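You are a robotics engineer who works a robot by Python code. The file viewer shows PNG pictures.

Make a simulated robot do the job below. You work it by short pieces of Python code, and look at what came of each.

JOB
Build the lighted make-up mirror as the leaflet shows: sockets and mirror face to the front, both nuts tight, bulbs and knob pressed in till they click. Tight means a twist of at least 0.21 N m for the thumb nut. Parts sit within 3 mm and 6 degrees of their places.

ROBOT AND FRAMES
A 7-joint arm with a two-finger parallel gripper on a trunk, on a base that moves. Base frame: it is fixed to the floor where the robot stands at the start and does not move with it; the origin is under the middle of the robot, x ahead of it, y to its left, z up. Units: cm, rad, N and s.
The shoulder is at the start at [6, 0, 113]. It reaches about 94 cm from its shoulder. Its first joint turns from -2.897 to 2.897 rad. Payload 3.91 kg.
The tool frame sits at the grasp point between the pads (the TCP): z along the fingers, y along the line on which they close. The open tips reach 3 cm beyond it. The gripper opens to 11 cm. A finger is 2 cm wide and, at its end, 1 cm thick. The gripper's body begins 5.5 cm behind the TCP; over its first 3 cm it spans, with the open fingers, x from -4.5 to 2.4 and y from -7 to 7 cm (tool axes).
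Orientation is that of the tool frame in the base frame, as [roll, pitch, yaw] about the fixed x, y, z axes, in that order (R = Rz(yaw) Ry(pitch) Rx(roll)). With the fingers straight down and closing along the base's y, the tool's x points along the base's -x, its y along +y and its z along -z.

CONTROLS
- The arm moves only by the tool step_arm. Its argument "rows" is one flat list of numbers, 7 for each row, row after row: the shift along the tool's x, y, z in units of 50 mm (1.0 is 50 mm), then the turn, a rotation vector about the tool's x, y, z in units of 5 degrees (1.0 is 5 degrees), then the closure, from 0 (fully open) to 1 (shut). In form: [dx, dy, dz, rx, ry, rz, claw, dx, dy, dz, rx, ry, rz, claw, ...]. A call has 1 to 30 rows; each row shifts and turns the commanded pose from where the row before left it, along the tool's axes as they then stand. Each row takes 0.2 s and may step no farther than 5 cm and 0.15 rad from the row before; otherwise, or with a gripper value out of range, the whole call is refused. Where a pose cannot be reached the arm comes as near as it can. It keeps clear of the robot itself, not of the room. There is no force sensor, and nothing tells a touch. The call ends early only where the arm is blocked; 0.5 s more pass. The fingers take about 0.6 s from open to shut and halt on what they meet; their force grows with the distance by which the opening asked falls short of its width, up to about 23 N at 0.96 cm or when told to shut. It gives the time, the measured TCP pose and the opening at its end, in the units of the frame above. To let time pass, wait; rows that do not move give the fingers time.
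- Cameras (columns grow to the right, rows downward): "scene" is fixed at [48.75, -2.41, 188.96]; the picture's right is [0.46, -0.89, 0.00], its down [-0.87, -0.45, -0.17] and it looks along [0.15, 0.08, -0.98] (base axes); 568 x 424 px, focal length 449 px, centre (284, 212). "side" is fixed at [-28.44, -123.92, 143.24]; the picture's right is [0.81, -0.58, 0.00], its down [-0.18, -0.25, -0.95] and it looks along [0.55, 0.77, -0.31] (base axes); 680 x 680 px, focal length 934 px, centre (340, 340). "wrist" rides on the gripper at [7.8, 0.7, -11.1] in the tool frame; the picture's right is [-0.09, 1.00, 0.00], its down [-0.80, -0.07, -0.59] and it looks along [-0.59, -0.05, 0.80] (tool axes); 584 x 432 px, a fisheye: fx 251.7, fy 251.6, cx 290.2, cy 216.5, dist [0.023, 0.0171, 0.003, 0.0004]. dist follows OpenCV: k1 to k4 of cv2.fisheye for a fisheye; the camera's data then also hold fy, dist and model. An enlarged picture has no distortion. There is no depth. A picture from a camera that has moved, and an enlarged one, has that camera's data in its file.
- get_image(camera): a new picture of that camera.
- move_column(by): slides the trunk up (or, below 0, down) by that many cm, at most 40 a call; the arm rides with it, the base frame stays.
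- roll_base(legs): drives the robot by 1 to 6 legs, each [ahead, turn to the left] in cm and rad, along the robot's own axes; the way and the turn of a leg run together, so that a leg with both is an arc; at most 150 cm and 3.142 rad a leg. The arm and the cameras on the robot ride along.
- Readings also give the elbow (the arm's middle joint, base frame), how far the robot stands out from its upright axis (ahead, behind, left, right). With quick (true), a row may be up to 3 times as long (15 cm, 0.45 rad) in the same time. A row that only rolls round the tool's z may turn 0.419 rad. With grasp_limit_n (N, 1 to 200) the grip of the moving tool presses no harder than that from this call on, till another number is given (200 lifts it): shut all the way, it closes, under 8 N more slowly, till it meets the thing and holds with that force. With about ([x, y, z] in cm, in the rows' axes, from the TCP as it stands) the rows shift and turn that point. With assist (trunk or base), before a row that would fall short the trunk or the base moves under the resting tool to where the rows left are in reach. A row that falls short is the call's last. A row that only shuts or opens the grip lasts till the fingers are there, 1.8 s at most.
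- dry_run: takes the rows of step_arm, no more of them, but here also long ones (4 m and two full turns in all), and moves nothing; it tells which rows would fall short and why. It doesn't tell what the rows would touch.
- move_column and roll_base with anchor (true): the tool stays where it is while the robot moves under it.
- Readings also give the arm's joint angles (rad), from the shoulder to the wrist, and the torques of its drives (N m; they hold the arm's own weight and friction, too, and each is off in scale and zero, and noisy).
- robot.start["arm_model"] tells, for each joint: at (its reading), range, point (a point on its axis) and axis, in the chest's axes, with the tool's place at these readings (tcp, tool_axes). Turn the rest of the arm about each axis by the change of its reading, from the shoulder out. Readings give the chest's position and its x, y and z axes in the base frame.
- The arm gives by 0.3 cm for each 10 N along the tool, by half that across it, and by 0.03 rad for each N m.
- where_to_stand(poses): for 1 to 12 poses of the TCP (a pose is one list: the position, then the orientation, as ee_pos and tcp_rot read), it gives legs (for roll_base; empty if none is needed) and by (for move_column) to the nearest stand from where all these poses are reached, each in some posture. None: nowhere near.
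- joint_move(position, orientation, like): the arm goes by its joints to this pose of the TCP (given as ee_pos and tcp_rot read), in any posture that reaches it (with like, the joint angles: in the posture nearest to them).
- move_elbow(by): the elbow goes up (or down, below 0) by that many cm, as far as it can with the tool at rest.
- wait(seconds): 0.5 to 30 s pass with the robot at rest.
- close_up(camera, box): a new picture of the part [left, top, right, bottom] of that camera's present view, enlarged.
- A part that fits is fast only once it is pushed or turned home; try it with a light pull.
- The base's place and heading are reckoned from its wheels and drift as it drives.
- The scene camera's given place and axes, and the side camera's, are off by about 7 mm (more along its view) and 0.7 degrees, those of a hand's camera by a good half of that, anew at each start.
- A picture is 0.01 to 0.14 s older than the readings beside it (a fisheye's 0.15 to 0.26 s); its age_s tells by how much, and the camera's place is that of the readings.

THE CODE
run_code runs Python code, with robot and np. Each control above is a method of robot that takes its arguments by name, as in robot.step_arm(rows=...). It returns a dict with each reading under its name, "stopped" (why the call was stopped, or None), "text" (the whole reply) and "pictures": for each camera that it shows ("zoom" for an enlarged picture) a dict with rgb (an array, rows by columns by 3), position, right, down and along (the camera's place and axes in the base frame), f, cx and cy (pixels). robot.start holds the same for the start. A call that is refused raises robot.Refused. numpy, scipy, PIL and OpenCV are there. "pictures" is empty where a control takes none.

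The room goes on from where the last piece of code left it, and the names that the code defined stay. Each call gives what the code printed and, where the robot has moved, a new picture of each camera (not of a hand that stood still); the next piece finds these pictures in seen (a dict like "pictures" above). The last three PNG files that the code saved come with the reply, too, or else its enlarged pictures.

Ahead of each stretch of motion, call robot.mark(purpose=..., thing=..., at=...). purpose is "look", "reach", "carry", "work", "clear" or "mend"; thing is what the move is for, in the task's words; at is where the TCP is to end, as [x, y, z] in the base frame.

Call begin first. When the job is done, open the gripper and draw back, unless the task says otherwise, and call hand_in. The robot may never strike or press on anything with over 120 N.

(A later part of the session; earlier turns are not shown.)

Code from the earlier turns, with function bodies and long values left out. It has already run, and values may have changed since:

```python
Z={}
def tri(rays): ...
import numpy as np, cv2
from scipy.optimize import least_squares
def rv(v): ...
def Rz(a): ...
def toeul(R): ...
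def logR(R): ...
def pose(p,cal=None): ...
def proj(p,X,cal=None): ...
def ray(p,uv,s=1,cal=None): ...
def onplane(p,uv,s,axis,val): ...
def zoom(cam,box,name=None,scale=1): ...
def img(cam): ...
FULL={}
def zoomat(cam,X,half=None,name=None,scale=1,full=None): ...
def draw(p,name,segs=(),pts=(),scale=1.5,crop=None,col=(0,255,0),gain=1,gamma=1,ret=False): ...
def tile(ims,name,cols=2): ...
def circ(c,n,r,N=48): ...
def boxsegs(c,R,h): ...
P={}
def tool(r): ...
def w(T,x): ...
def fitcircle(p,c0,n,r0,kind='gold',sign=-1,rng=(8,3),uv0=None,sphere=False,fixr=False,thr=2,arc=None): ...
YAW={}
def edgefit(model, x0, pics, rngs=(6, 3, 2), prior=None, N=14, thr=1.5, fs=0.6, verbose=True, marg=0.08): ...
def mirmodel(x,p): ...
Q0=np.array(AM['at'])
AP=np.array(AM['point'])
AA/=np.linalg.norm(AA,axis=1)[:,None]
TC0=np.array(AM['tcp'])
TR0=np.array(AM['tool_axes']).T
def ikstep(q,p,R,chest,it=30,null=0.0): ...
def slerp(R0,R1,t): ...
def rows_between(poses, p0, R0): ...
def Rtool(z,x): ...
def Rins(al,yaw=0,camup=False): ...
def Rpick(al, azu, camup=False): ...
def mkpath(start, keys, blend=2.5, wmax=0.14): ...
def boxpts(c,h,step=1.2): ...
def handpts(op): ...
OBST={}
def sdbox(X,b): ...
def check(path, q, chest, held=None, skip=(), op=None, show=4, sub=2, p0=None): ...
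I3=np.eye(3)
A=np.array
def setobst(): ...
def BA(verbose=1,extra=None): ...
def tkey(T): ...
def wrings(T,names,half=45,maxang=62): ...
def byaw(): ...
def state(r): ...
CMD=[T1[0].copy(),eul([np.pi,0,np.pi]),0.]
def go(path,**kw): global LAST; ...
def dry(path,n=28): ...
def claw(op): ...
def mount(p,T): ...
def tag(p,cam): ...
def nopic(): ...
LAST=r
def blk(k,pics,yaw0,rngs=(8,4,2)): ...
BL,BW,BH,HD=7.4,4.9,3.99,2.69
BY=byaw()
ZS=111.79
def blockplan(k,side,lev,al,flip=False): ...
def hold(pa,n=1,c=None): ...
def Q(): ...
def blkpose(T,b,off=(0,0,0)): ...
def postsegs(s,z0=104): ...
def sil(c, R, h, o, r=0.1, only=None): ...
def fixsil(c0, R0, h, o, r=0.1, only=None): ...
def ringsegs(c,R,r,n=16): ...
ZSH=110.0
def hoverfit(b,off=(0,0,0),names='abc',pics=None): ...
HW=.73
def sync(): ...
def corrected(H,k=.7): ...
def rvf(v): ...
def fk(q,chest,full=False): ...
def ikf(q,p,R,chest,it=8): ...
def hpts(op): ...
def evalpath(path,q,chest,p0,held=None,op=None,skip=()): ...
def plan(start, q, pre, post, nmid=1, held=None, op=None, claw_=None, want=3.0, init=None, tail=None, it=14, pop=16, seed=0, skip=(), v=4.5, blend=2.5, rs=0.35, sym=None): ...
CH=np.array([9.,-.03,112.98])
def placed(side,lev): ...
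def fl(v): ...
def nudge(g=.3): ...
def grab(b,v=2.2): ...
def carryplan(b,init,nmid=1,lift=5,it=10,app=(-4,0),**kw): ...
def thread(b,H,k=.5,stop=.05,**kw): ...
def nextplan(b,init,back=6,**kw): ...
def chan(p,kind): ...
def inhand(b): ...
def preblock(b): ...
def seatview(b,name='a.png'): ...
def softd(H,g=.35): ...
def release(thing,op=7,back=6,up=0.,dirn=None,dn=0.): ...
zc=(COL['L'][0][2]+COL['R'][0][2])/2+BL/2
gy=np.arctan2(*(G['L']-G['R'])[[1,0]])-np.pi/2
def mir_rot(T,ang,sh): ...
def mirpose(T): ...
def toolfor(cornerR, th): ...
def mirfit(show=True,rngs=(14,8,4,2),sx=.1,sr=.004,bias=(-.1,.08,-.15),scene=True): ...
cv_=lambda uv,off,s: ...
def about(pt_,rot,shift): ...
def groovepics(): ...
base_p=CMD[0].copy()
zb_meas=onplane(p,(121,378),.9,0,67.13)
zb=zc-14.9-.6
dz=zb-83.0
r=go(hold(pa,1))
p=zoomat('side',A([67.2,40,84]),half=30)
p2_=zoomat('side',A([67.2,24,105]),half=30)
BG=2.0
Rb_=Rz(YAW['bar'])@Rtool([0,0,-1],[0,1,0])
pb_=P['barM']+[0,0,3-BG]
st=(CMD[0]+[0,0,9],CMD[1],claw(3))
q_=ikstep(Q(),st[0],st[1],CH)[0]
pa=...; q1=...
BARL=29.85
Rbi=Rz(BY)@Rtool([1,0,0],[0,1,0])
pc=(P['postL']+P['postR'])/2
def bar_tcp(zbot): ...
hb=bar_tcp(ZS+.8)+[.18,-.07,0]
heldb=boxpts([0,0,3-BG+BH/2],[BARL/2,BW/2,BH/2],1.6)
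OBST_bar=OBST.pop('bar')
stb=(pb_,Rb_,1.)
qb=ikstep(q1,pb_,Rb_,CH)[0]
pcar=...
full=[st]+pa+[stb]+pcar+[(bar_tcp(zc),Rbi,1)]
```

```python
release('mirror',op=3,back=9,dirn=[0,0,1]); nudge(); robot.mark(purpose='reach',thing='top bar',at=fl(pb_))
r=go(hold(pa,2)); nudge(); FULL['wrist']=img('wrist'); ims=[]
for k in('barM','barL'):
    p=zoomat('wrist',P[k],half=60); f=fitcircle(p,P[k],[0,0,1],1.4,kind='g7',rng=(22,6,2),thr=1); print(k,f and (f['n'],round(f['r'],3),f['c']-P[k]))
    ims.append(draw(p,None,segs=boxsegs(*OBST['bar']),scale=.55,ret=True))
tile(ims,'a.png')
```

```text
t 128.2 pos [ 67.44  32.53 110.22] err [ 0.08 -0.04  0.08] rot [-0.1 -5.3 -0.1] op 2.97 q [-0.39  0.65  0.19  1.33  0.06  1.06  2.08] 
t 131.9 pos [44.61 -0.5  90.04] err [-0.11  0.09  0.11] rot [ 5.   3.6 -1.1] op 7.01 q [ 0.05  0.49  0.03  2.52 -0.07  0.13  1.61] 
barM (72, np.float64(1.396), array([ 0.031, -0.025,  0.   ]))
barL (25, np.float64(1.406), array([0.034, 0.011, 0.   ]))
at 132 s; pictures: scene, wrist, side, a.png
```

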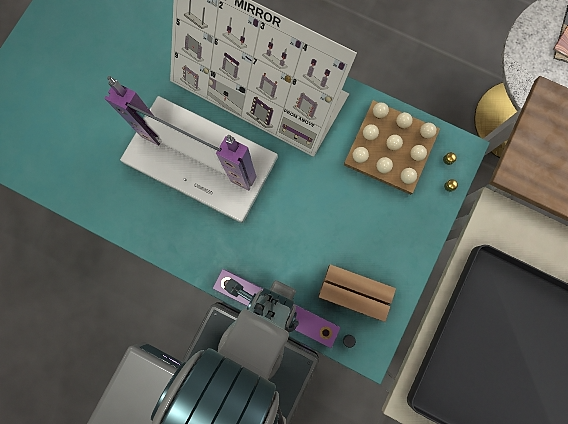

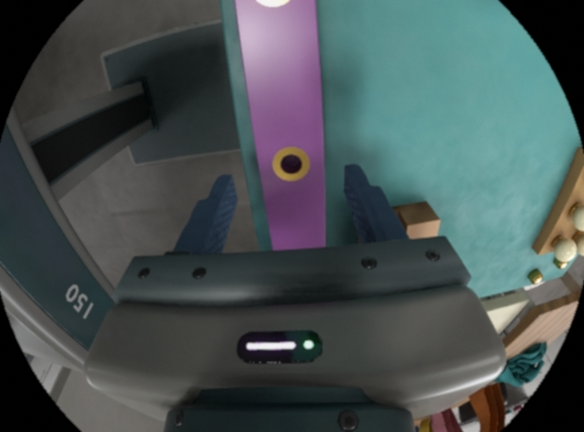

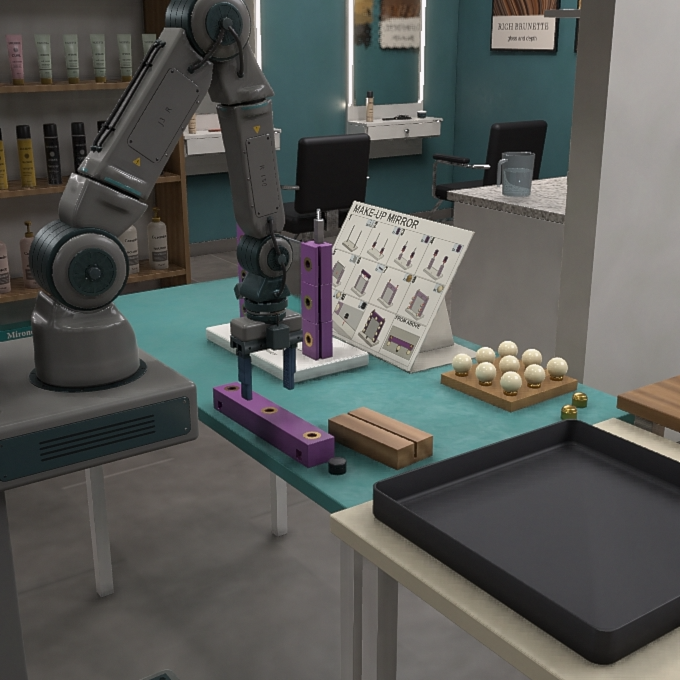

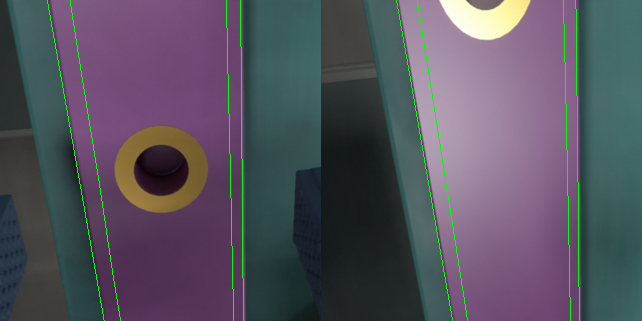

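```python
def postcheck():
    for s in'LR':
        p=zoomat('scene',P['post'+s],half=15); f=fitcircle(p,P['post'+s],[0,0,1],.3,kind='rgb',sign=0,rng=(4,2),thr=.5); print(s,f and (f['c']-P['post'+s],round(f['r'],2),f['n']))
postcheck()
pa=mkpath(CMD,[(pb_+[0,0,3],Rb_,None,2.2),(pb_,None,None,2.2)],blend=1.5); go(hold(pa,1,1)); T=tool(LAST); FULL['wrist']=img('wrist')
p=zoomat('wrist',P['barM'],half=70); f=fitcircle(p,P['barM'],[0,0,1],1.4,kind='g7',rng=(25,6,2),thr=1); o=pose(p)[0]; c=o+(f['c']-o)*1.4/f['r']; BOFF=(c-T[0])@T[1]; print('ring in hand',BOFF,f['n'],f['r'])
assert abs(LAST['opening']-5)<.2 and abs(BOFF[0])<.4
OBST.pop('bar'); robot.mark(purpose='carry',thing='top bar onto both posts',at=fl(bar_tcp(zc)))
r=go(hold(pcar,2))
def barfit(rngs=(16,10,6,3,2)):
    T=tool(LAST); R0=T[1]; c0=w(T,BOFF+[0,0,BH/2])+[-.18,.06,-.05]; h=A([BARL/2,BW/2,BH/2]); FULL['wrist']=img('wrist')
    ends=[c0+R0@[s*12.5,0,0] for s in(1,-1)]
    pics=[zoomat('side',X-[0,0,1.5],half=40) for X in ends]+[zoomat('scene',X+[0,0,2],half=26) for X in ends]
    FS={}
    for i,p in enumerate(pics):
        s=1 if i%2==0 else -1; S=[]
        for a,b_ in fixsil(c0,R0,h,pose(p)[0]):
            if abs(a[0]-b_[0])>5: a=a.copy();b_=b_.copy(); a[0]=s*6;b_[0]=s*h[0]; S.append((a,b_))
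            elif a[0]*s>0: S.append((a,b_))
        S+=ringsegs(A([s*12.49,0,-BH/2]),np.eye(3),1.4,12) if p['cam']=='side' else []
        if p['cam']=='scene':
            S=[e for e in S if min(e[0][1],e[1][1])>2]; q=[A([s*12.49+u*HW,BW/2,HD-BH/2+v*HW]) for u,v in[(-1,-1),(1,-1),(1,1),(-1,1)]]; S+=[(q[i],q[(i+1)%4]) for i in range(4)]
        FS[id(p)]=S
    def m(x,p): R=rv(x[3:6])@R0; return [(c0+x[:3]+R@a,c0+x[:3]+R@b_) for a,b_ in FS[id(p)]]
    x=edgefit(m,np.zeros(6),pics,rngs=rngs,N=10,prior=lambda x:x/[.4,.4,.4,.02,.02,.02])
    c=c0+x[:3]; R=rv(x[3:6])@R0; print('vs model',x[:3],(x[3:]*1000).round(1))
    B={s:c+R@[v*12.49,-BW/2,HD-BH/2] for s,v in(('L',1),('R',-1))}; print({s:B[s]-P['post'+s] for s in B})
    er=logR(Rbi@R.T); print('need rot',(er*1000).round(1)); hp=(B['L']+B['R'])/2
    tile([draw(p,None,segs=m(x,p)+postsegs('LR'[i%2],106),scale=.62 if p['cam']=='side' else .74,gamma=.7,ret=True) for i,p in enumerate(pics)],'a.png')
    return dict(hole=hp,er=er,d=(pc-hp)*[1,1,0],B=B)
H=barfit()
```

```text
L (array([0.004, 0.011, 0.   ]), np.float64(0.29), 72)
R (array([0.003, 0.008, 0.   ]), np.float64(0.3), 72)
t 133.9 pos [44.66 -0.51 84.87] err [-0.06  0.08 -0.06] rot [-3.  -2.6 -3.1] op 5.0 q [ 0.01  0.67 -0.01  2.49 -0.05 -0.02  1.6 ] 
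ring in hand [-0.106  0.008  1.003] 72 1.392713959279976
t 138.5 pos [ 65.39  32.47 114.96] err [-0.01 -0.06 -0.08] rot [-0.9  7.2 -2.6] op 5.0 q [-0.93  0.56 -0.12  2.06  0.93 -1.18  1.2 ] 
  n 295 med 0.45 inl 1.0
vs model [-0.065  0.02   0.002] [  1.7 -13.1   5.4]
{'L': array([-0.095, -0.154,  0.676]), 'R': array([-0.027, -0.161,  0.654])}
need rot [-0.8  5.9 -2.7]
at 139 s; pictures: scene, wrist, side, a.png
```

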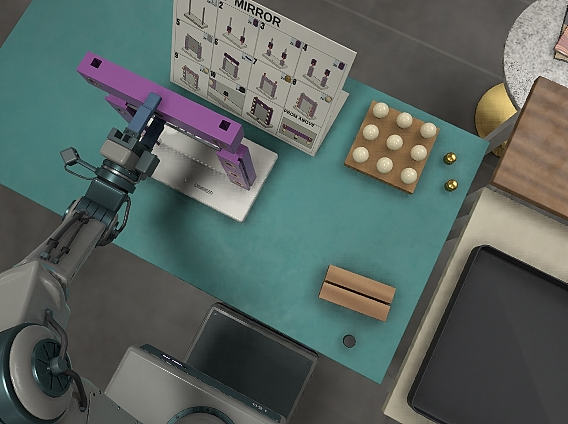

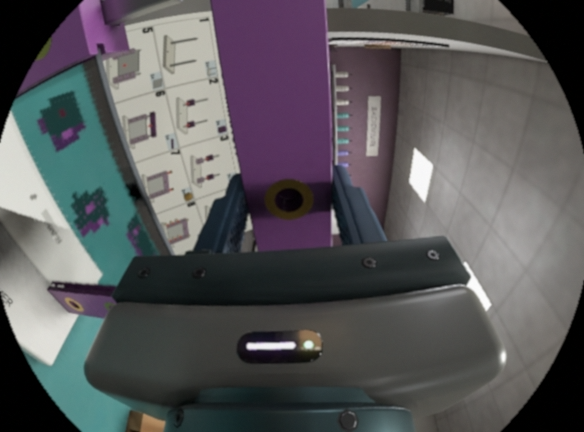

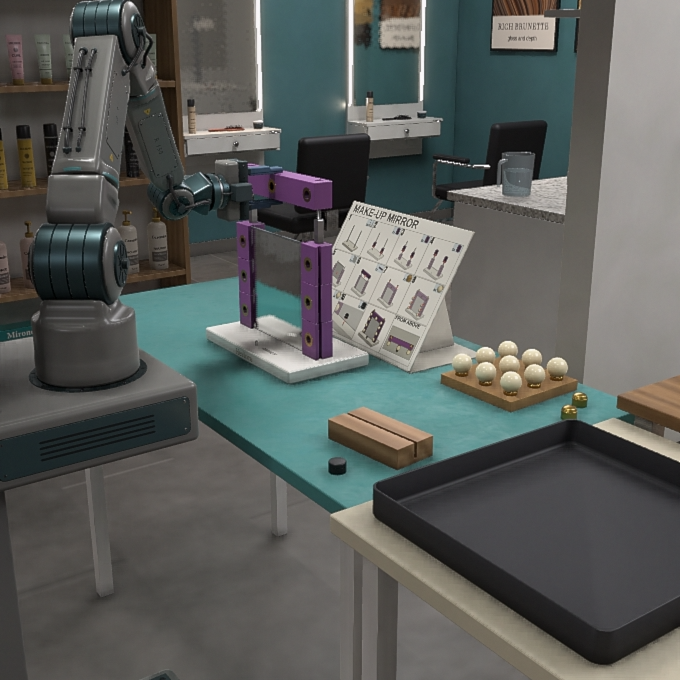

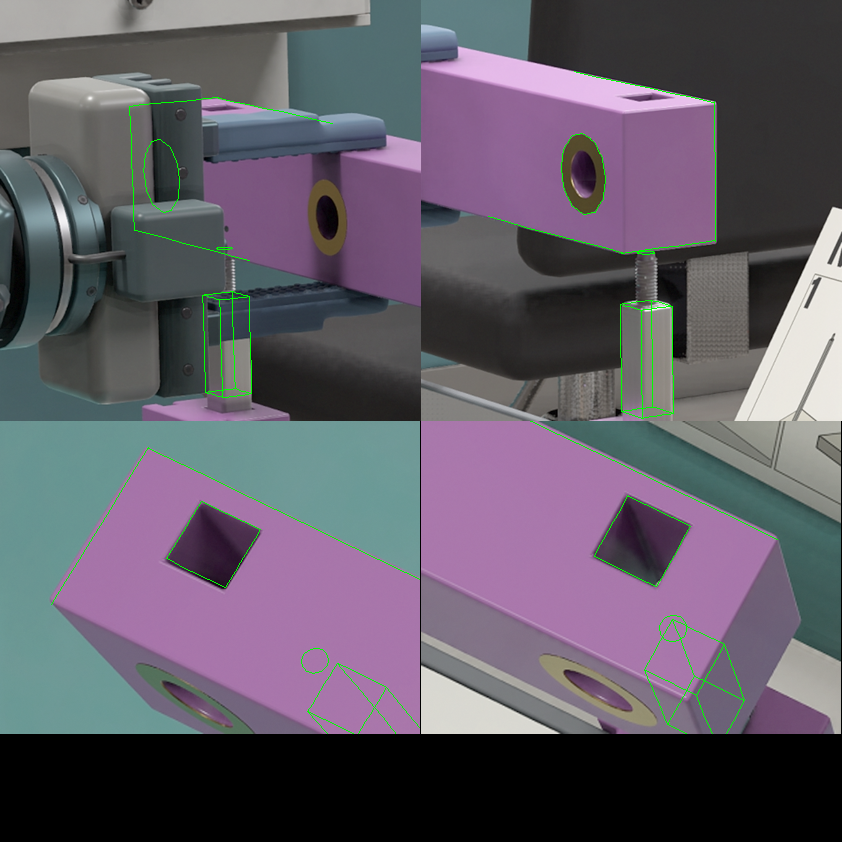

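```python
E=rv(H['er']*.7); hp=H['hole']; p1=hp+E@(CMD[0]-hp)+H['d']+[0,-.02,0]; R1=E@CMD[1]; zb=hp[2]; t0=LAST['joint torques']
pa=mkpath(CMD,[(p1-[0,0,.5],R1,1,.6),(p1-[0,0,zb-ZSH-.4],None,1,1),(p1-[0,0,zb-ZSH+.6],None,1,.5)],blend=1.5)
r=go(pa); tq=r['joint torques']; print(t0,tq); e=tool(r)[0]-CMD[0]
if e[2]<.25 and tq[1]-t0[1]<2.5:
    pa=mkpath(CMD,[(p1-[0,0,zb-106.5],None,1,1)],blend=1.5); r=go(hold(pa,1)); print(r['joint torques'])
tile([draw(zoomat('side',X,half=30),None,scale=.65,gamma=.7,ret=True) for X in(A([67.2,32.6,106]),A([68,20,108]))],'a.png')
```

```text
t 140.3 pos [ 65.45  32.65 111.9 ] err [-0.02 -0.02 -0.1 ] rot [-0.4  1.1 -2.7] op 5.0 q [-0.95  0.63 -0.14  2.05  0.92 -1.21  1.26] 
[-0.65, -20.26, -1.1, -6.77, -0.52, -1.78, 0.02] [-0.78, -20.31, -1.2, -6.35, -0.6, -1.78, 0.09]
t 142.0 pos [ 65.48  32.51 109.06] err [ 0.01 -0.16 -0.04] rot [-0.4  1.1 -2.7] op 5.0 q [-0.94  0.7  -0.13  2.05  0.91 -1.24  1.31] 
[-0.83, -21.33, -1.31, -5.49, -0.71, -1.69, 0.1]
at 142 s; pictures: scene, wrist, side, a.png
```

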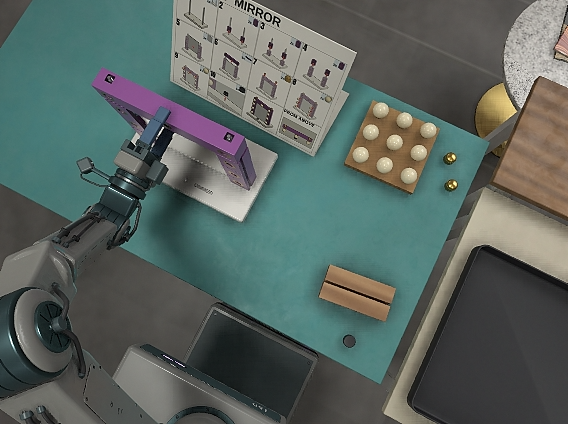

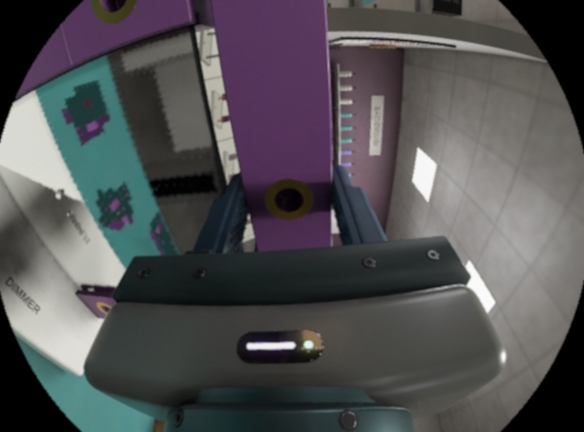

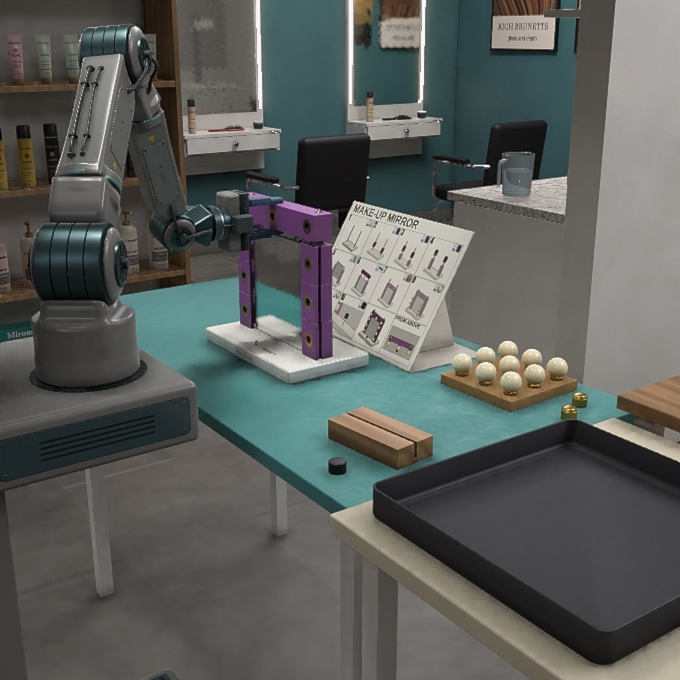

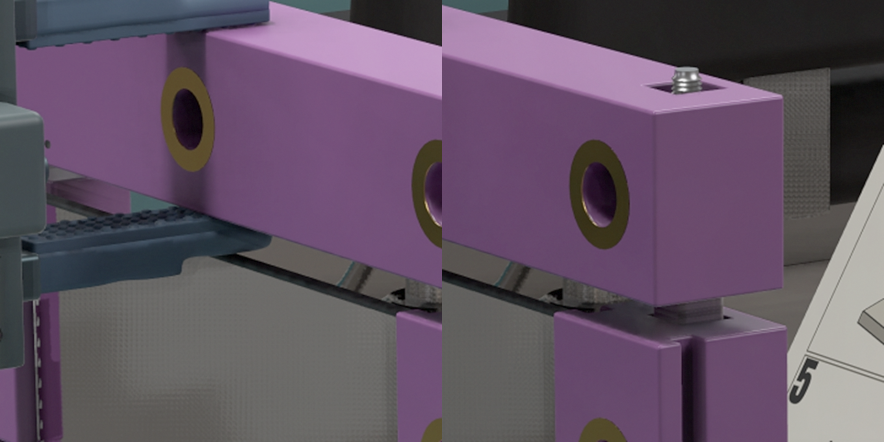

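```python
p0=CMD[0].copy(); xb=-CMD[1][:,2]
pa=[(p0,CMD[1].copy(),claw(5.5))]; pa+=mkpath(pa[0],[(p0+xb*1.55,None,None,.7),(p0+xb*1.6-[0,0,1.15],None,None,.5)],blend=1)
go(pa)
e=CMD[0]+xb*6; robot.mark(purpose='clear',thing='top bar',at=fl(e))
go(mkpath(CMD,[(e,None,claw(7),3)],blend=1.5)); nudge()
tile([draw(zoomat('side',X,half=30),None,scale=.65,gamma=.7,ret=True) for X in(A([67.2,43,107]),A([68,20,108]))],'a.png')
```

```text
t 144.9 pos [ 63.94  32.61 107.9 ] err [ 0.07 -0.08 -0.06] rot [ 0.6 -0.9 -3.7] op 5.5 q [-0.96  0.71 -0.12  2.08  0.93 -1.28  1.33] 
t 146.6 pos [ 57.99  32.49 107.89] err [ 0.12 -0.25 -0.09] rot [-1.4  1.1 -0.7] op 6.99 q [-1.03  0.66 -0.07  2.2   1.01 -1.38  1.35]
at 147 s; pictures: scene, wrist, side, a.png
```

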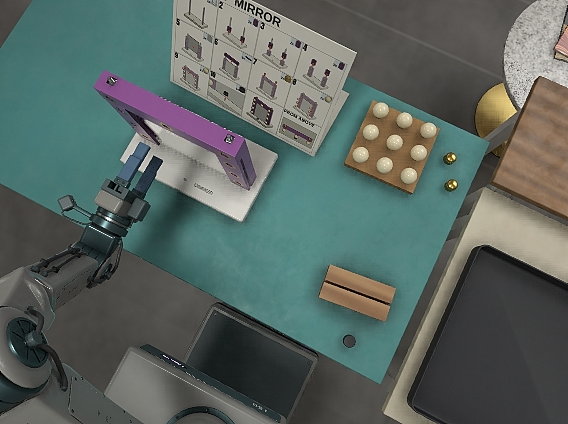

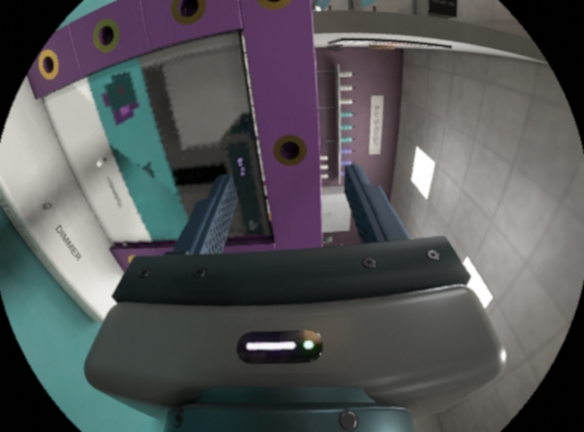

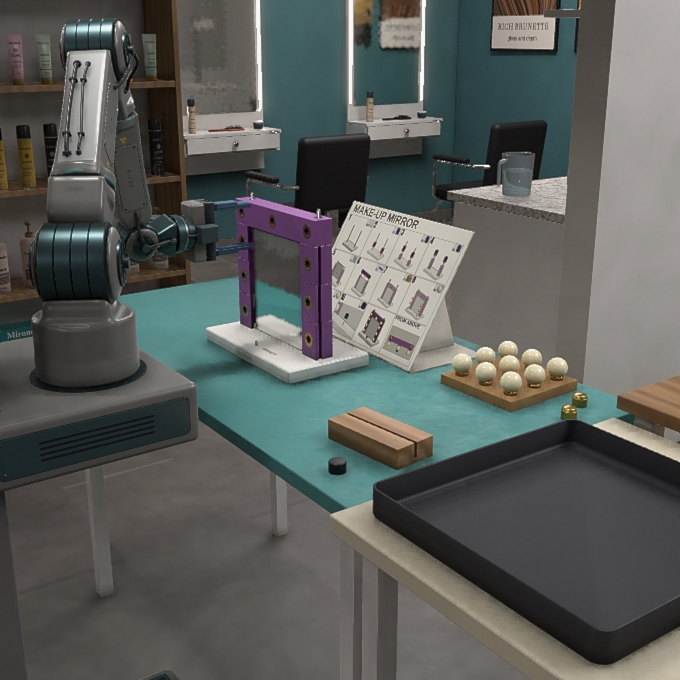

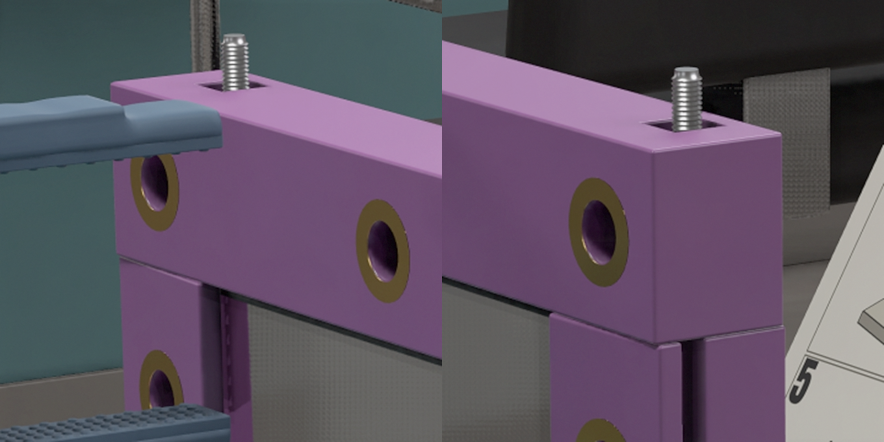

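```python
for c in('scene','side'): FULL[c]=img(c)
s=least_squares(lambda x:np.concatenate([proj(FULL['side'],[x[0],-x[1],x[2]])-[195,384],proj(FULL['scene'],[x[0],x[1],x[2]])-[134,346],proj(FULL['side'],[x[0],-x[1],x[3]])-[198,439]]),[28,18,97,88]); print('chest',s.x,s.fun)
print('leg foot',onplane(Z['w_f'],(514,242),2,2,0),onplane(Z['w_f'],(440,217),2,2,0))
print('leg',tri([ray(Z['w_f'],(488,330),2),ray(FULL['side'],(388,640))]))
print(LAST['stands out'],LAST['robot x, y, heading'])
Z['t_n']=zoom('scene',[425,145,480,200]); Z['s_n']=zoom('side',[550,383,600,433])
tile([draw(Z['t_n'],None,pts=[P['nut1'],P['nut2']],scale=1.2,gamma=.8,ret=True),draw(Z['s_n'],None,pts=[P['nut1'],P['nut2']],scale=.75,gamma=.8,ret=True)],'a.png'); print(P['nut1'],P['nut2'],Z['t_n']['f'],Z['s_n']['f'])
for X in(21,22,23,24):
    for k in('nut1','nut2'):
        q,e=ikstep(A([.3,1.2,0,.8,0,1.1,0]),A([*P[k][:2],83.3]),Rtool([0,0,-1],[-1,0,0]),A([X,0,113]),it=60); print(X,k,round(e,4),q.round(2))
```

```text
chest [23.749 18.536 98.609 90.882] [ 6.925  1.627  0.819 18.537  6.621 -0.337]
leg foot [ 43.916 -25.089   0.   ] [ 39.009 -37.352   0.   ]
leg (array([ 47.671, -26.215,  52.345]), [2.0429144989428094, 2.0429144989428107])
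[51.9, 25.0, 43.1, 25.8] [8.92, 0.23, 0.001]
[ 89.858 -25.437  82.05 ] [ 95.95  -22.506  82.05 ] 3460.5 12704.3
21 nut1 0.0 [ 0.41  1.25  0.05  0.95 -0.06  0.94 -0.36]
21 nut2 0.0 [ 0.33  1.52  0.05  0.38 -0.06  1.25 -0.3 ]
22 nut1 0.0 [ 0.41  1.22  0.05  1.01 -0.06  0.91 -0.36]
22 nut2 0.0 [ 0.33  1.43  0.05  0.57 -0.06  1.15 -0.3 ]
23 nut1 0.0 [ 0.42  1.2   0.05  1.07 -0.06  0.87 -0.36]
23 nut2 0.0 [ 0.34  1.37  0.05  0.69 -0.06  1.08 -0.3 ]
24 nut1 0.0 [ 0.43  1.17  0.05  1.13 -0.07  0.84 -0.36]
24 nut2 0.0 [ 0.35  1.32  0.05  0.79 -0.06  1.03 -0.31]
at 147 s; pictures: a.png
```

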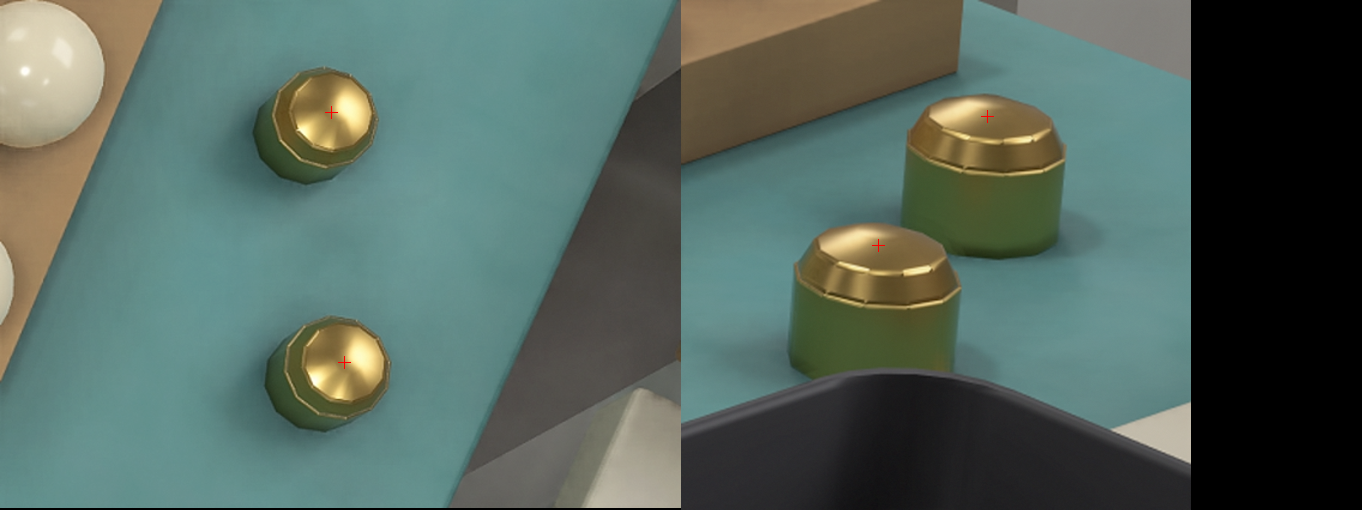

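```python
p=Z['w_f']
for z in(15,20,25,30): print(z,'base corners',onplane(p,(512,95),2,2,z),onplane(p,(856,50),2,2,z),onplane(FULL['scene'],(319,357),1,2,z),onplane(FULL['scene'],(213,302),1,2,z))
print('foot',[onplane(p,uv,2,2,0) for uv in[(505,240),(527,239),(529,256)]])
print('side rays',[onplane(FULL['side'],uv,1,0,44.5) for uv in[(377,640),(397,640)]])
draw(p,'a.png',scale=3,crop=(200,0,330,180),gamma=.7)
```

```text
15 base corners [ 24.086 -21.893  15.   ] [23.313 24.934 15.   ] [ 33.045 -21.903  15.   ] [32.916 22.618 15.   ]
20 base corners [ 24.269 -21.615  20.   ] [23.53  23.116 20.   ] [ 33.514 -21.327  20.   ] [33.39  21.906 20.   ]
25 base corners [ 24.452 -21.338  25.   ] [23.747 21.297 25.   ] [ 33.984 -20.75   25.   ] [33.863 21.195 25.   ]
30 base corners [ 24.634 -21.06   30.   ] [23.965 19.478 30.   ] [ 34.454 -20.174  30.   ] [34.336 20.484 30.   ]
foot [array([ 43.468, -26.631,   0.   ]), array([ 43.649, -22.745,   0.   ]), array([ 46.345, -22.706,   0.   ])]
side rays [array([ 44.5  , -30.634,  57.032]), array([ 44.5  , -35.34 ,  59.822])]
at 147 s; pictures: a.png
```

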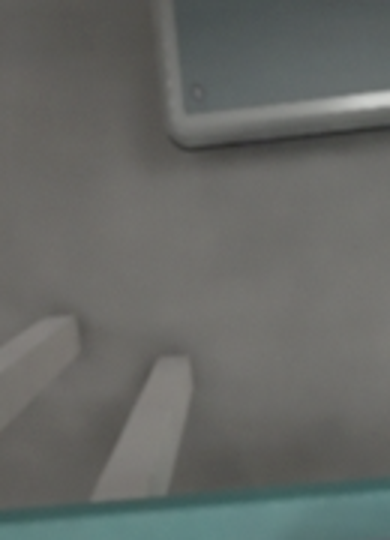

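```python
ZT_=P['b1'][2]-BH
def polyfit_nut(k,p,z=ZT_+1.63):
    best=None
    for a0 in np.radians([0,10,20]):
        def m(x,p):
            t=x[2]+np.arange(13)*np.pi/6; X=np.stack([x[0]+x[3]*np.cos(t),x[1]+x[3]*np.sin(t),np.full(13,z)],1); return list(zip(X[:-1],X[1:]))
        x=edgefit(m,[*P[k][:2],a0,1.43],[p],rngs=(4,3,2),N=6,verbose=False); print(k,x[:2],round(np.degrees(x[2])%30,1),round(x[3],3))
    return x
for k,vs in[('nut1',[(326,418),(300,406),(286,380),(289,352),(306,328),(332,316)]),('nut2',[(326,167),(299,165),(279,148),(272,121),(281,94),(301,74),(327,67)])]:
    X=A([onplane(Z['t_n'],uv,1.2,2,ZT_+1.63) for uv in vs])[:,:2]
    s=least_squares(lambda c:np.linalg.norm(X-c[:2],axis=1)-1.44,P[k][:2]); an=np.arctan2(*(X-s.x).T[::-1]); ph=np.angle(np.exp(12j*an).mean())/12
    print(k,s.x,P[k][:2],np.degrees(ph)%30,abs(np.exp(12j*an).mean())); YAW[k]=ph+np.pi/12
OBST['topbar']=(A([68.23,32.58,107.8]),Rz(BY),A([2,14.95,2.47]))
for k in('nut1','nut2'): OBST[k]=(A([*P[k][:2],81]),I3,A([1.45,1.45,1.1]))
DX,DTH=14.4,.1; mv=A([DX*np.sin(DTH)/DTH,DX*(1-np.cos(DTH))/DTH,0]); c0=A([9.,0,0])
def before(p,R): return c0+Rz(-DTH)@(p-c0-mv),Rz(-DTH)@R
def Rdown(psi): return Rz(psi)@Rtool([0,0,-1],[-1,0,0])
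def flat(k,psi): return YAW[k]+np.round((psi-YAW[k])/(np.pi/6))*np.pi/6
NG=3.3  # TCP above the nut's underside
Rn=Rdown(flat('nut1',.6)); pn=A([*P['nut1'][:2],ZT_+NG])
pB,RB=before(pn+[0,0,9],Rn); print(pB)
pa,q1=plan(tuple(CMD),Q(),[],[(pB,RB,claw(5),4)],init=[(A([60,2,104]),slerp(CMD[1],RB,.5))],it=8); check(pa,Q(),CH)
pB2,RB2=before(A([*P['nut2'][:2],ZT_+NG]),Rn); print(ikstep(q1,pB2,RB2,CH,60))
```

```text
nut1 [ 89.822 -25.533] [ 89.858 -25.437] 5.625101108832391 0.915895011595693
nut2 [ 95.921 -22.544] [ 95.95  -22.506] 24.36778962062682 0.8944674329524495
[ 72.539 -32.663  92.239]
  cost 40.1 rows 25 short 0.0 margin 0.34 j 4 maxstep 0.26 err 0.002 qend [ 0.35  1.07 -0.33  1.1   0.34  1.02 -0.96] tail [ 0.35  1.07 -0.33  1.1   0.34  1.02 -0.96]
  rows 25 ikerr 0.0001 q [ 0.35  1.07 -0.33  1.1   0.34  1.02 -0.96] margin 0.24 j 4 maxstep 0.26
    [(3.24, 'finger', 'tray2', 24), (4.3, 'finger', 'colR', 10), (4.36, 'body', 'topbar', 11), (4.44, 'finger', 'topbar', 5)]
(array([ 0.342,  1.39 , -0.316,  0.682,  0.349,  1.105, -0.823]), np.float64(9.178921142921077e-05))
at 147 s; pictures: none, as the robot has not moved
```

```python
robot.mark(purpose='reach',thing='first thumb nut',at=fl(pn))
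r=go(pa); Tb=tool(r)
def roll(legs):
    global LAST,CH
    Tb=tool(LAST); ep=(CMD[0]-Tb[0])@Tb[1]; eR=Tb[1].T@CMD[1]
    r=robot.roll_base(legs=legs); LAST=r; T=tool(r); CMD[0]=T[0]+T[1]@ep*.6; CMD[1]=T[1]@rv(.6*logR(eR))
    print(r['clock'],r['stopped'],r['ee_pos'],r['tcp_rot'],r['robot x, y, heading'],r['chest position'],r['chest axes'],r['trunk travel left (down, up)']); return r
r=roll([[DX,DTH]]); nopic()
```

```text
t 152.1 pos [ 72.46 -32.71  92.51] err [-0.08 -0.05  0.27] rot [1.  2.3 0.6] op 5.1 q [ 0.36  1.06 -0.32  1.1   0.32  1.02 -0.96] 
153.7 None [89.33, -25.55, 92.3] [3.14, 0.001, -2.779] [23.26, 0.84, 0.1] [23.11, 0.74, 112.98] [[0.995, 0.0997, -0.0004], [-0.0997, 0.995, 0.0001], [0.0004, -0.0001, 1.0]] [-57.5, 3.5]
at 154 s; pictures: scene, wrist, side, z.png
```

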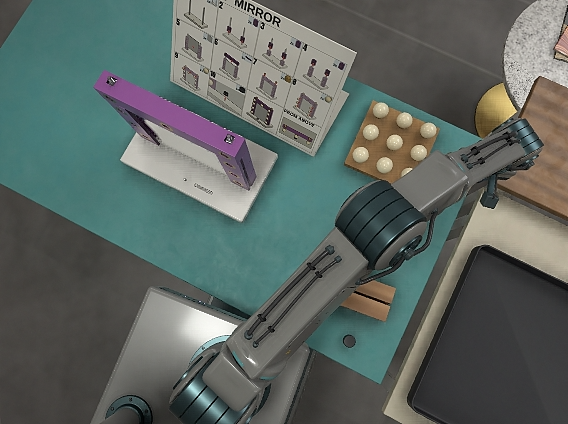

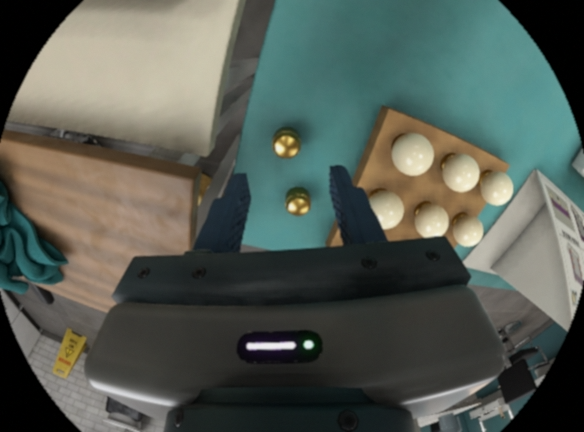

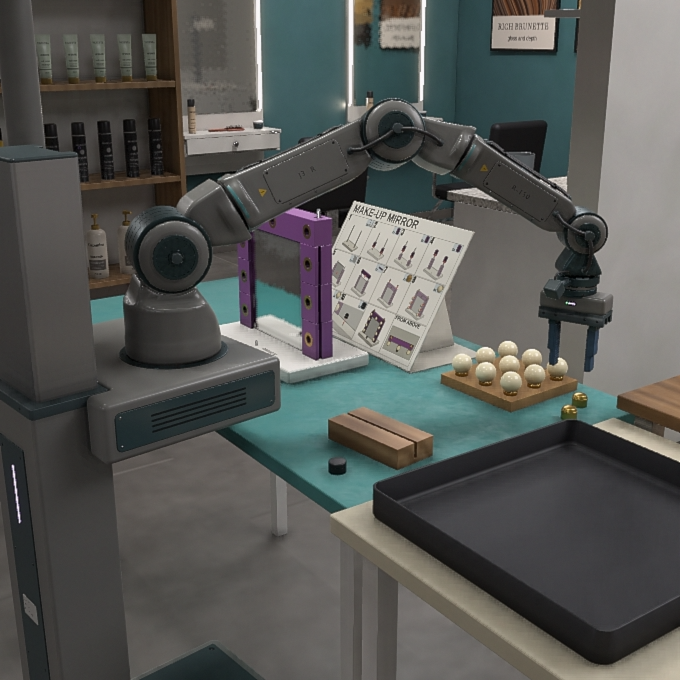

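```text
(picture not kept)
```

```python
CR=Rz(.1); CH=A([23.15,.74,112.98])
def fk(q,chest,full=False):
    R=CR.copy(); t=np.array(chest,float); pts=np.empty((7,3));axs=np.empty((7,3))
    for i in range(7):
        pts[i]=R@AP[i]+t; axs[i]=R@AA[i]
        Ri=rvf(AA[i]*(q[i]-Q0[i])); t=t+R@(AP[i]-Ri@AP[i]); R=R@Ri
    if full: return R@TC0+t,R@TR0,pts,axs
    return R@TC0+t,R@TR0
print(fk(Q(),CH)[0],LAST['ee_pos'])
r=robot.wait(seconds=.5); LAST=r; T=tool(r); FULL['wrist']=img('wrist'); print(T[0])
def bulbsee(k,half=40):
    p=zoomat('wrist',P[k],half=half); f=fitcircle(p,P[k],None,1.9,kind='rgb',sign=0,sphere=True,rng=(25,8,3),thr=1.5)
    o=pose(p)[0]; d=(f['c']-o); return p,f,o+d*(P[k][2]-o[2])/d[2],o+d*1.905/f['r']
for k in('bulb02','bulb01','bulb12'):
    p,f,a,b_=bulbsee(k); print(k,f['n'],round(f['r'],3),a-P[k],b_-P[k])
def nutsegs(c,ph,o=None):
    t=ph+np.arange(13)*np.pi/6; S=[]
    for z,rr in((0,1.45),(1.63,1.45),(2.05,1.08)):
        X=np.stack([c[0]+rr*np.cos(t),c[1]+rr*np.sin(t),np.full(13,c[2]+z)],1); S.append(X)
    return S
ims=[]
for k in('nut1','nut2'):
    p=Z['w_'+k]=zoomat('wrist',P[k]-[0,0,1],half=25); ims.append(draw(p,None,segs=nutsegs([*P[k][:2],ZT_],YAW[k]-np.pi/12),scale=.9,gamma=.8,ret=True))
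tile(ims,'a.png')
```

```text
[ 89.428 -25.562  92.483] [89.33, -25.55, 92.3]
[ 89.43 -25.33  92.45]
bulb02 72 1.903 [-0.095 -0.053  0.   ] [-0.084 -0.019 -0.054]
bulb01 72 1.903 [-0.09  -0.039  0.   ] [-0.08   0.007 -0.048]
bulb12 50 1.902 [-0.107 -0.087  0.   ] [-0.056 -0.024 -0.096]
at 154 s; pictures: scene, wrist, side, a.png
```

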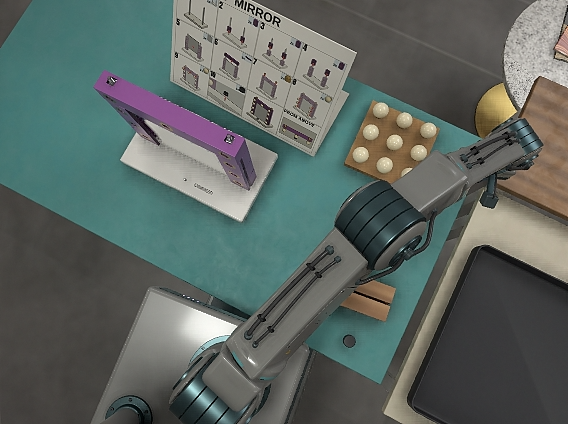

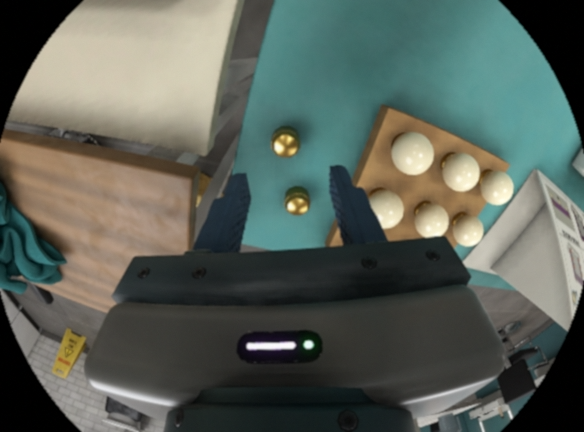

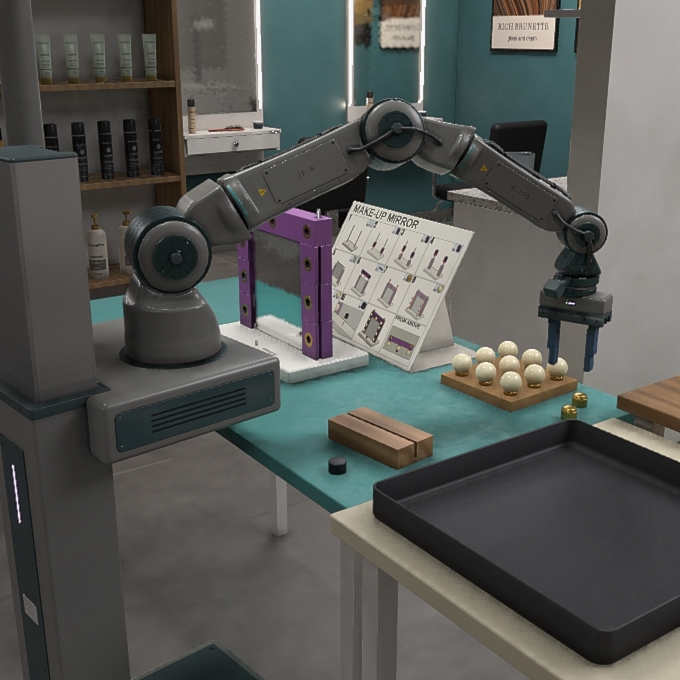

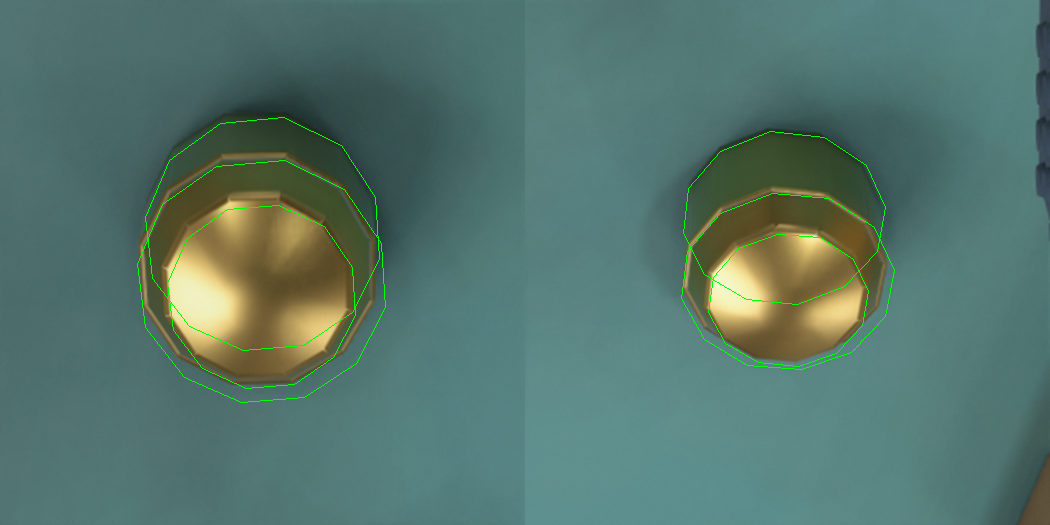

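```python
n1=onplane(Z['w_nut1'],(259,269),.9,2,ZT_+1.63); n2=onplane(Z['w_nut2'],(786-525,275),.9,2,ZT_+1.63); print(n1,n2)
CMD[0]=(CMD[0]+tool(LAST)[0])/2
pn=A([*n1[:2],ZT_+NG-.05]); pa=mkpath(CMD,[(pn+[0,0,4.5],Rn,claw(4.5),2.5),(pn,None,claw(4.2),2)],blend=1.5); check(pa,Q(),CH)
r=go(hold(pa,1,1)); T=tool(r); FULL['wrist']=img('wrist')
def toolnut(T,off,ph=np.pi/12):
    t=ph+np.arange(13)*np.pi/6
    return [w(T,np.stack([off[0]+rr*np.cos(t),off[1]+rr*np.sin(t),np.full(13,off[2]-z)],1)) for z,rr in((0,1.4),(1.63,1.4),(2.05,1.06))]
p=Z['w_nh']=zoomat('wrist',w(T,[0,0,2.2]),half=32); ps=zoomat('side',w(T,[0,0,2.2]),half=20)
tile([draw(p,None,segs=toolnut(T,[0,0,NG]),scale=.9,gamma=.8,ret=True),draw(ps,None,segs=toolnut(T,[0,0,NG]),scale=.77,gamma=.7,ret=True)],'a.png')
```

```text
[ 89.671 -25.532  81.569] [ 95.804 -22.579  81.569]
  rows 6 ikerr 0.0001 q [ 0.38  1.22 -0.29  1.05  0.35  0.91 -0.96] margin 0.83 j 2 maxstep 0.04
    [(0.25, 'finger', 'table', 5), (0.26, 'finger', 'nut1', 5), (2.39, 'body', 'bulbs', 5), (3.93, 'finger', 'bulbs', 3)]
t 156.6 pos [ 89.56 -25.63  83.33] err [-0.11 -0.1   0.14] rot [3.6 3.5 1.6] op 2.57 q [ 0.38  1.23 -0.28  1.04  0.34  0.92 -0.95]
at 157 s; pictures: scene, wrist, side, a.png
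```

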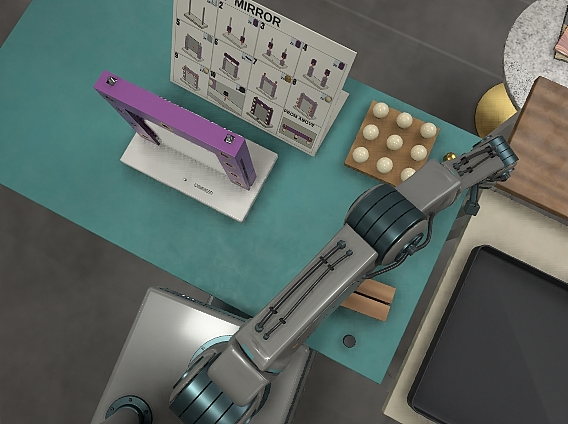

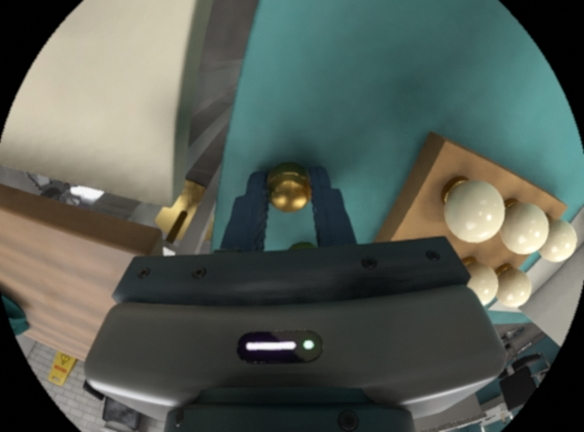

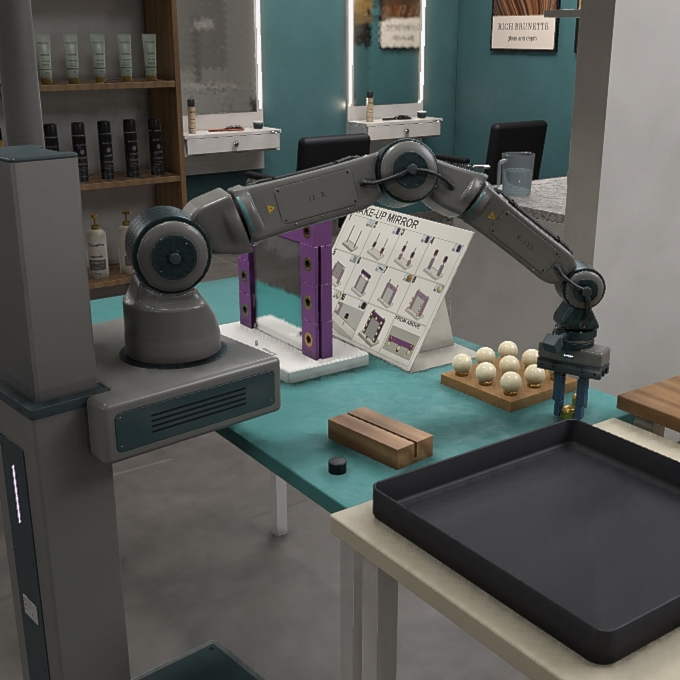

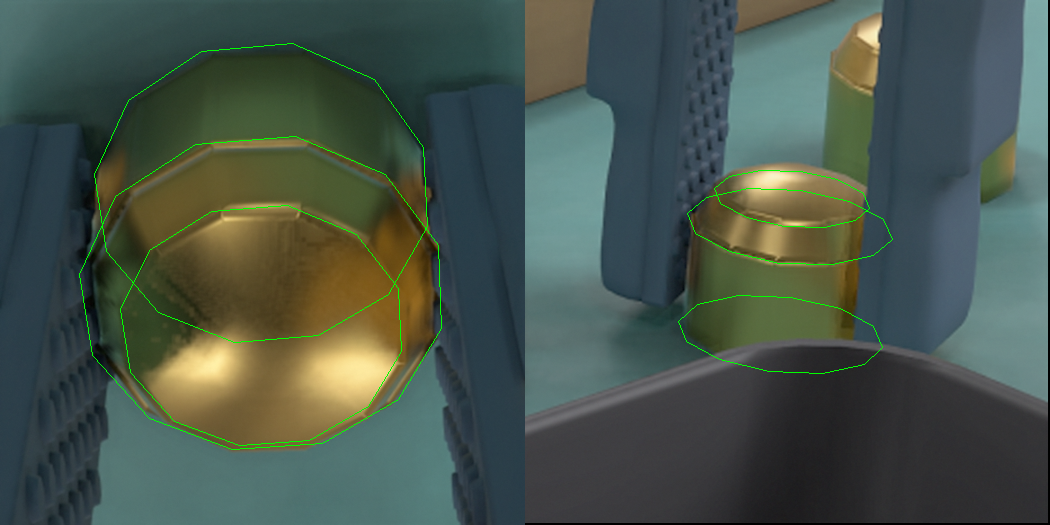

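```python
OBST.pop('nut1'); NOFF=A([-.08,0,3.39])
def nutplan(s,j7=-2.8):
    top=P['post'+s]; q=Q().copy(); psi=None
    hv=top+[.15,-.05,1.2+NOFF[2]]; psi0=toeul(CMD[1]@Rdown(0).T)[2]; psi=psi0+(q[6]-j7)+(np.arctan2(hv[1]-1.3,hv[0]-29.1)-np.arctan2(CMD[0][1]-1.3,CMD[0][0]-29.1))
    for it in range(3):
        mid=A([(CMD[0][0]+hv[0])/2-1,CMD[0][1]+(hv[1]-CMD[0][1])*.4,110]); keys=[(CMD[0]+[0,0,6],None,1,3),(mid,Rdown(psi0+(psi-psi0)*.45),1,4.5),(hv+[0,-4,4],Rdown(psi0+(psi-psi0)*.95),1,4.5),(hv+[0,0,2.5],Rdown(psi),1,2.5),(hv,None,1,1.5)]
        pa=mkpath(CMD,keys); CL,qs,err=evalpath(pa,Q(),CH,tuple(CMD),op=2.6); psi+=qs[-1][6]-j7
    check(pa,Q(),CH,op=2.6,held=boxpts([0,0,2.4],[1.4,1.4,1]),skip=[('held','table')]); return pa
pa=nutplan('R')
```

```text
rows 29 ikerr 0.0001 q [ 0.    0.21  0.39  1.85 -0.09  1.1  -2.8 ] margin 0.2 j 7 maxstep 0.1
    [(0.66, 'finger', 'table', 0), (1.18, 'held', 'postR', 28), (1.66, 'finger', 'postR', 28), (2.71, 'held', 'topbar', 28)]
at 157 s; pictures: none, as the robot has not moved
```

```python
robot.mark(purpose='carry',thing='first thumb nut onto the right stud',at=fl(P['postR']+[0,0,NOFF[2]]))
r=go(hold(pa,1)); print(r['joint torques'])
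ZBAR=zc+4.93
def barsegs(s):
    X=P['post'+s]; c=A([X[0],X[1],ZBAR]); R=Rz(BY); sg=1 if s=='L' else -1
    q=[c+R@[u*.8,v*.8,0] for u,v in[(-1,-1),(1,-1),(1,1),(-1,1),(-1,-1)]]; o=[c+R@v for v in[[-HD,-sg*7,0],[-HD,sg*2.45,0],[BH-HD,sg*2.45,0],[BH-HD,-sg*7,0]]]
    return [A(q),A(o),circ(X,[0,0,1],.3),circ([X[0],X[1],ZSH],[0,0,1],.4),circ(X-[0,0,.9],[0,0,1],.4)]
def nutview(s,name='a.png'):
    T=tool(LAST); FULL['wrist']=img('wrist'); X=P['post'+s]
    pw=zoomat('wrist',X-[0,0,.5],half=36); ps=zoomat('side',X+[0,0,.5],half=18); sg=toolnut(T,NOFF)[:1]+barsegs(s)
    tile([draw(pw,None,segs=sg,scale=.9,gamma=.8,ret=True),draw(ps,None,segs=sg,scale=.77,gamma=.7,ret=True)],name); return pw,ps
def toolnut(T,off,ph=np.pi/12):
    t=ph+np.arange(13)*np.pi/6
    return [w(T,np.stack([off[0]+rr*np.cos(t),off[1]+rr*np.sin(t),np.full(13,off[2]-z)],1)) for z,rr in((0,1.35),(1.63,1.35),(2.05,1.04))]
pw,ps=nutview('R')
```

```text
t 162.8 pos [ 68.79  19.79 116.51] err [-0.2  -0.25  0.13] rot [ 1.5  6.4 -5.2] op 2.57 q [ 0.01  0.21  0.4   1.84 -0.09  1.11 -2.8 ] 
[0.03, -13.04, 0.86, -7.84, -0.02, -0.11, -0.01]
at 163 s; pictures: scene, wrist, side, a.png
```

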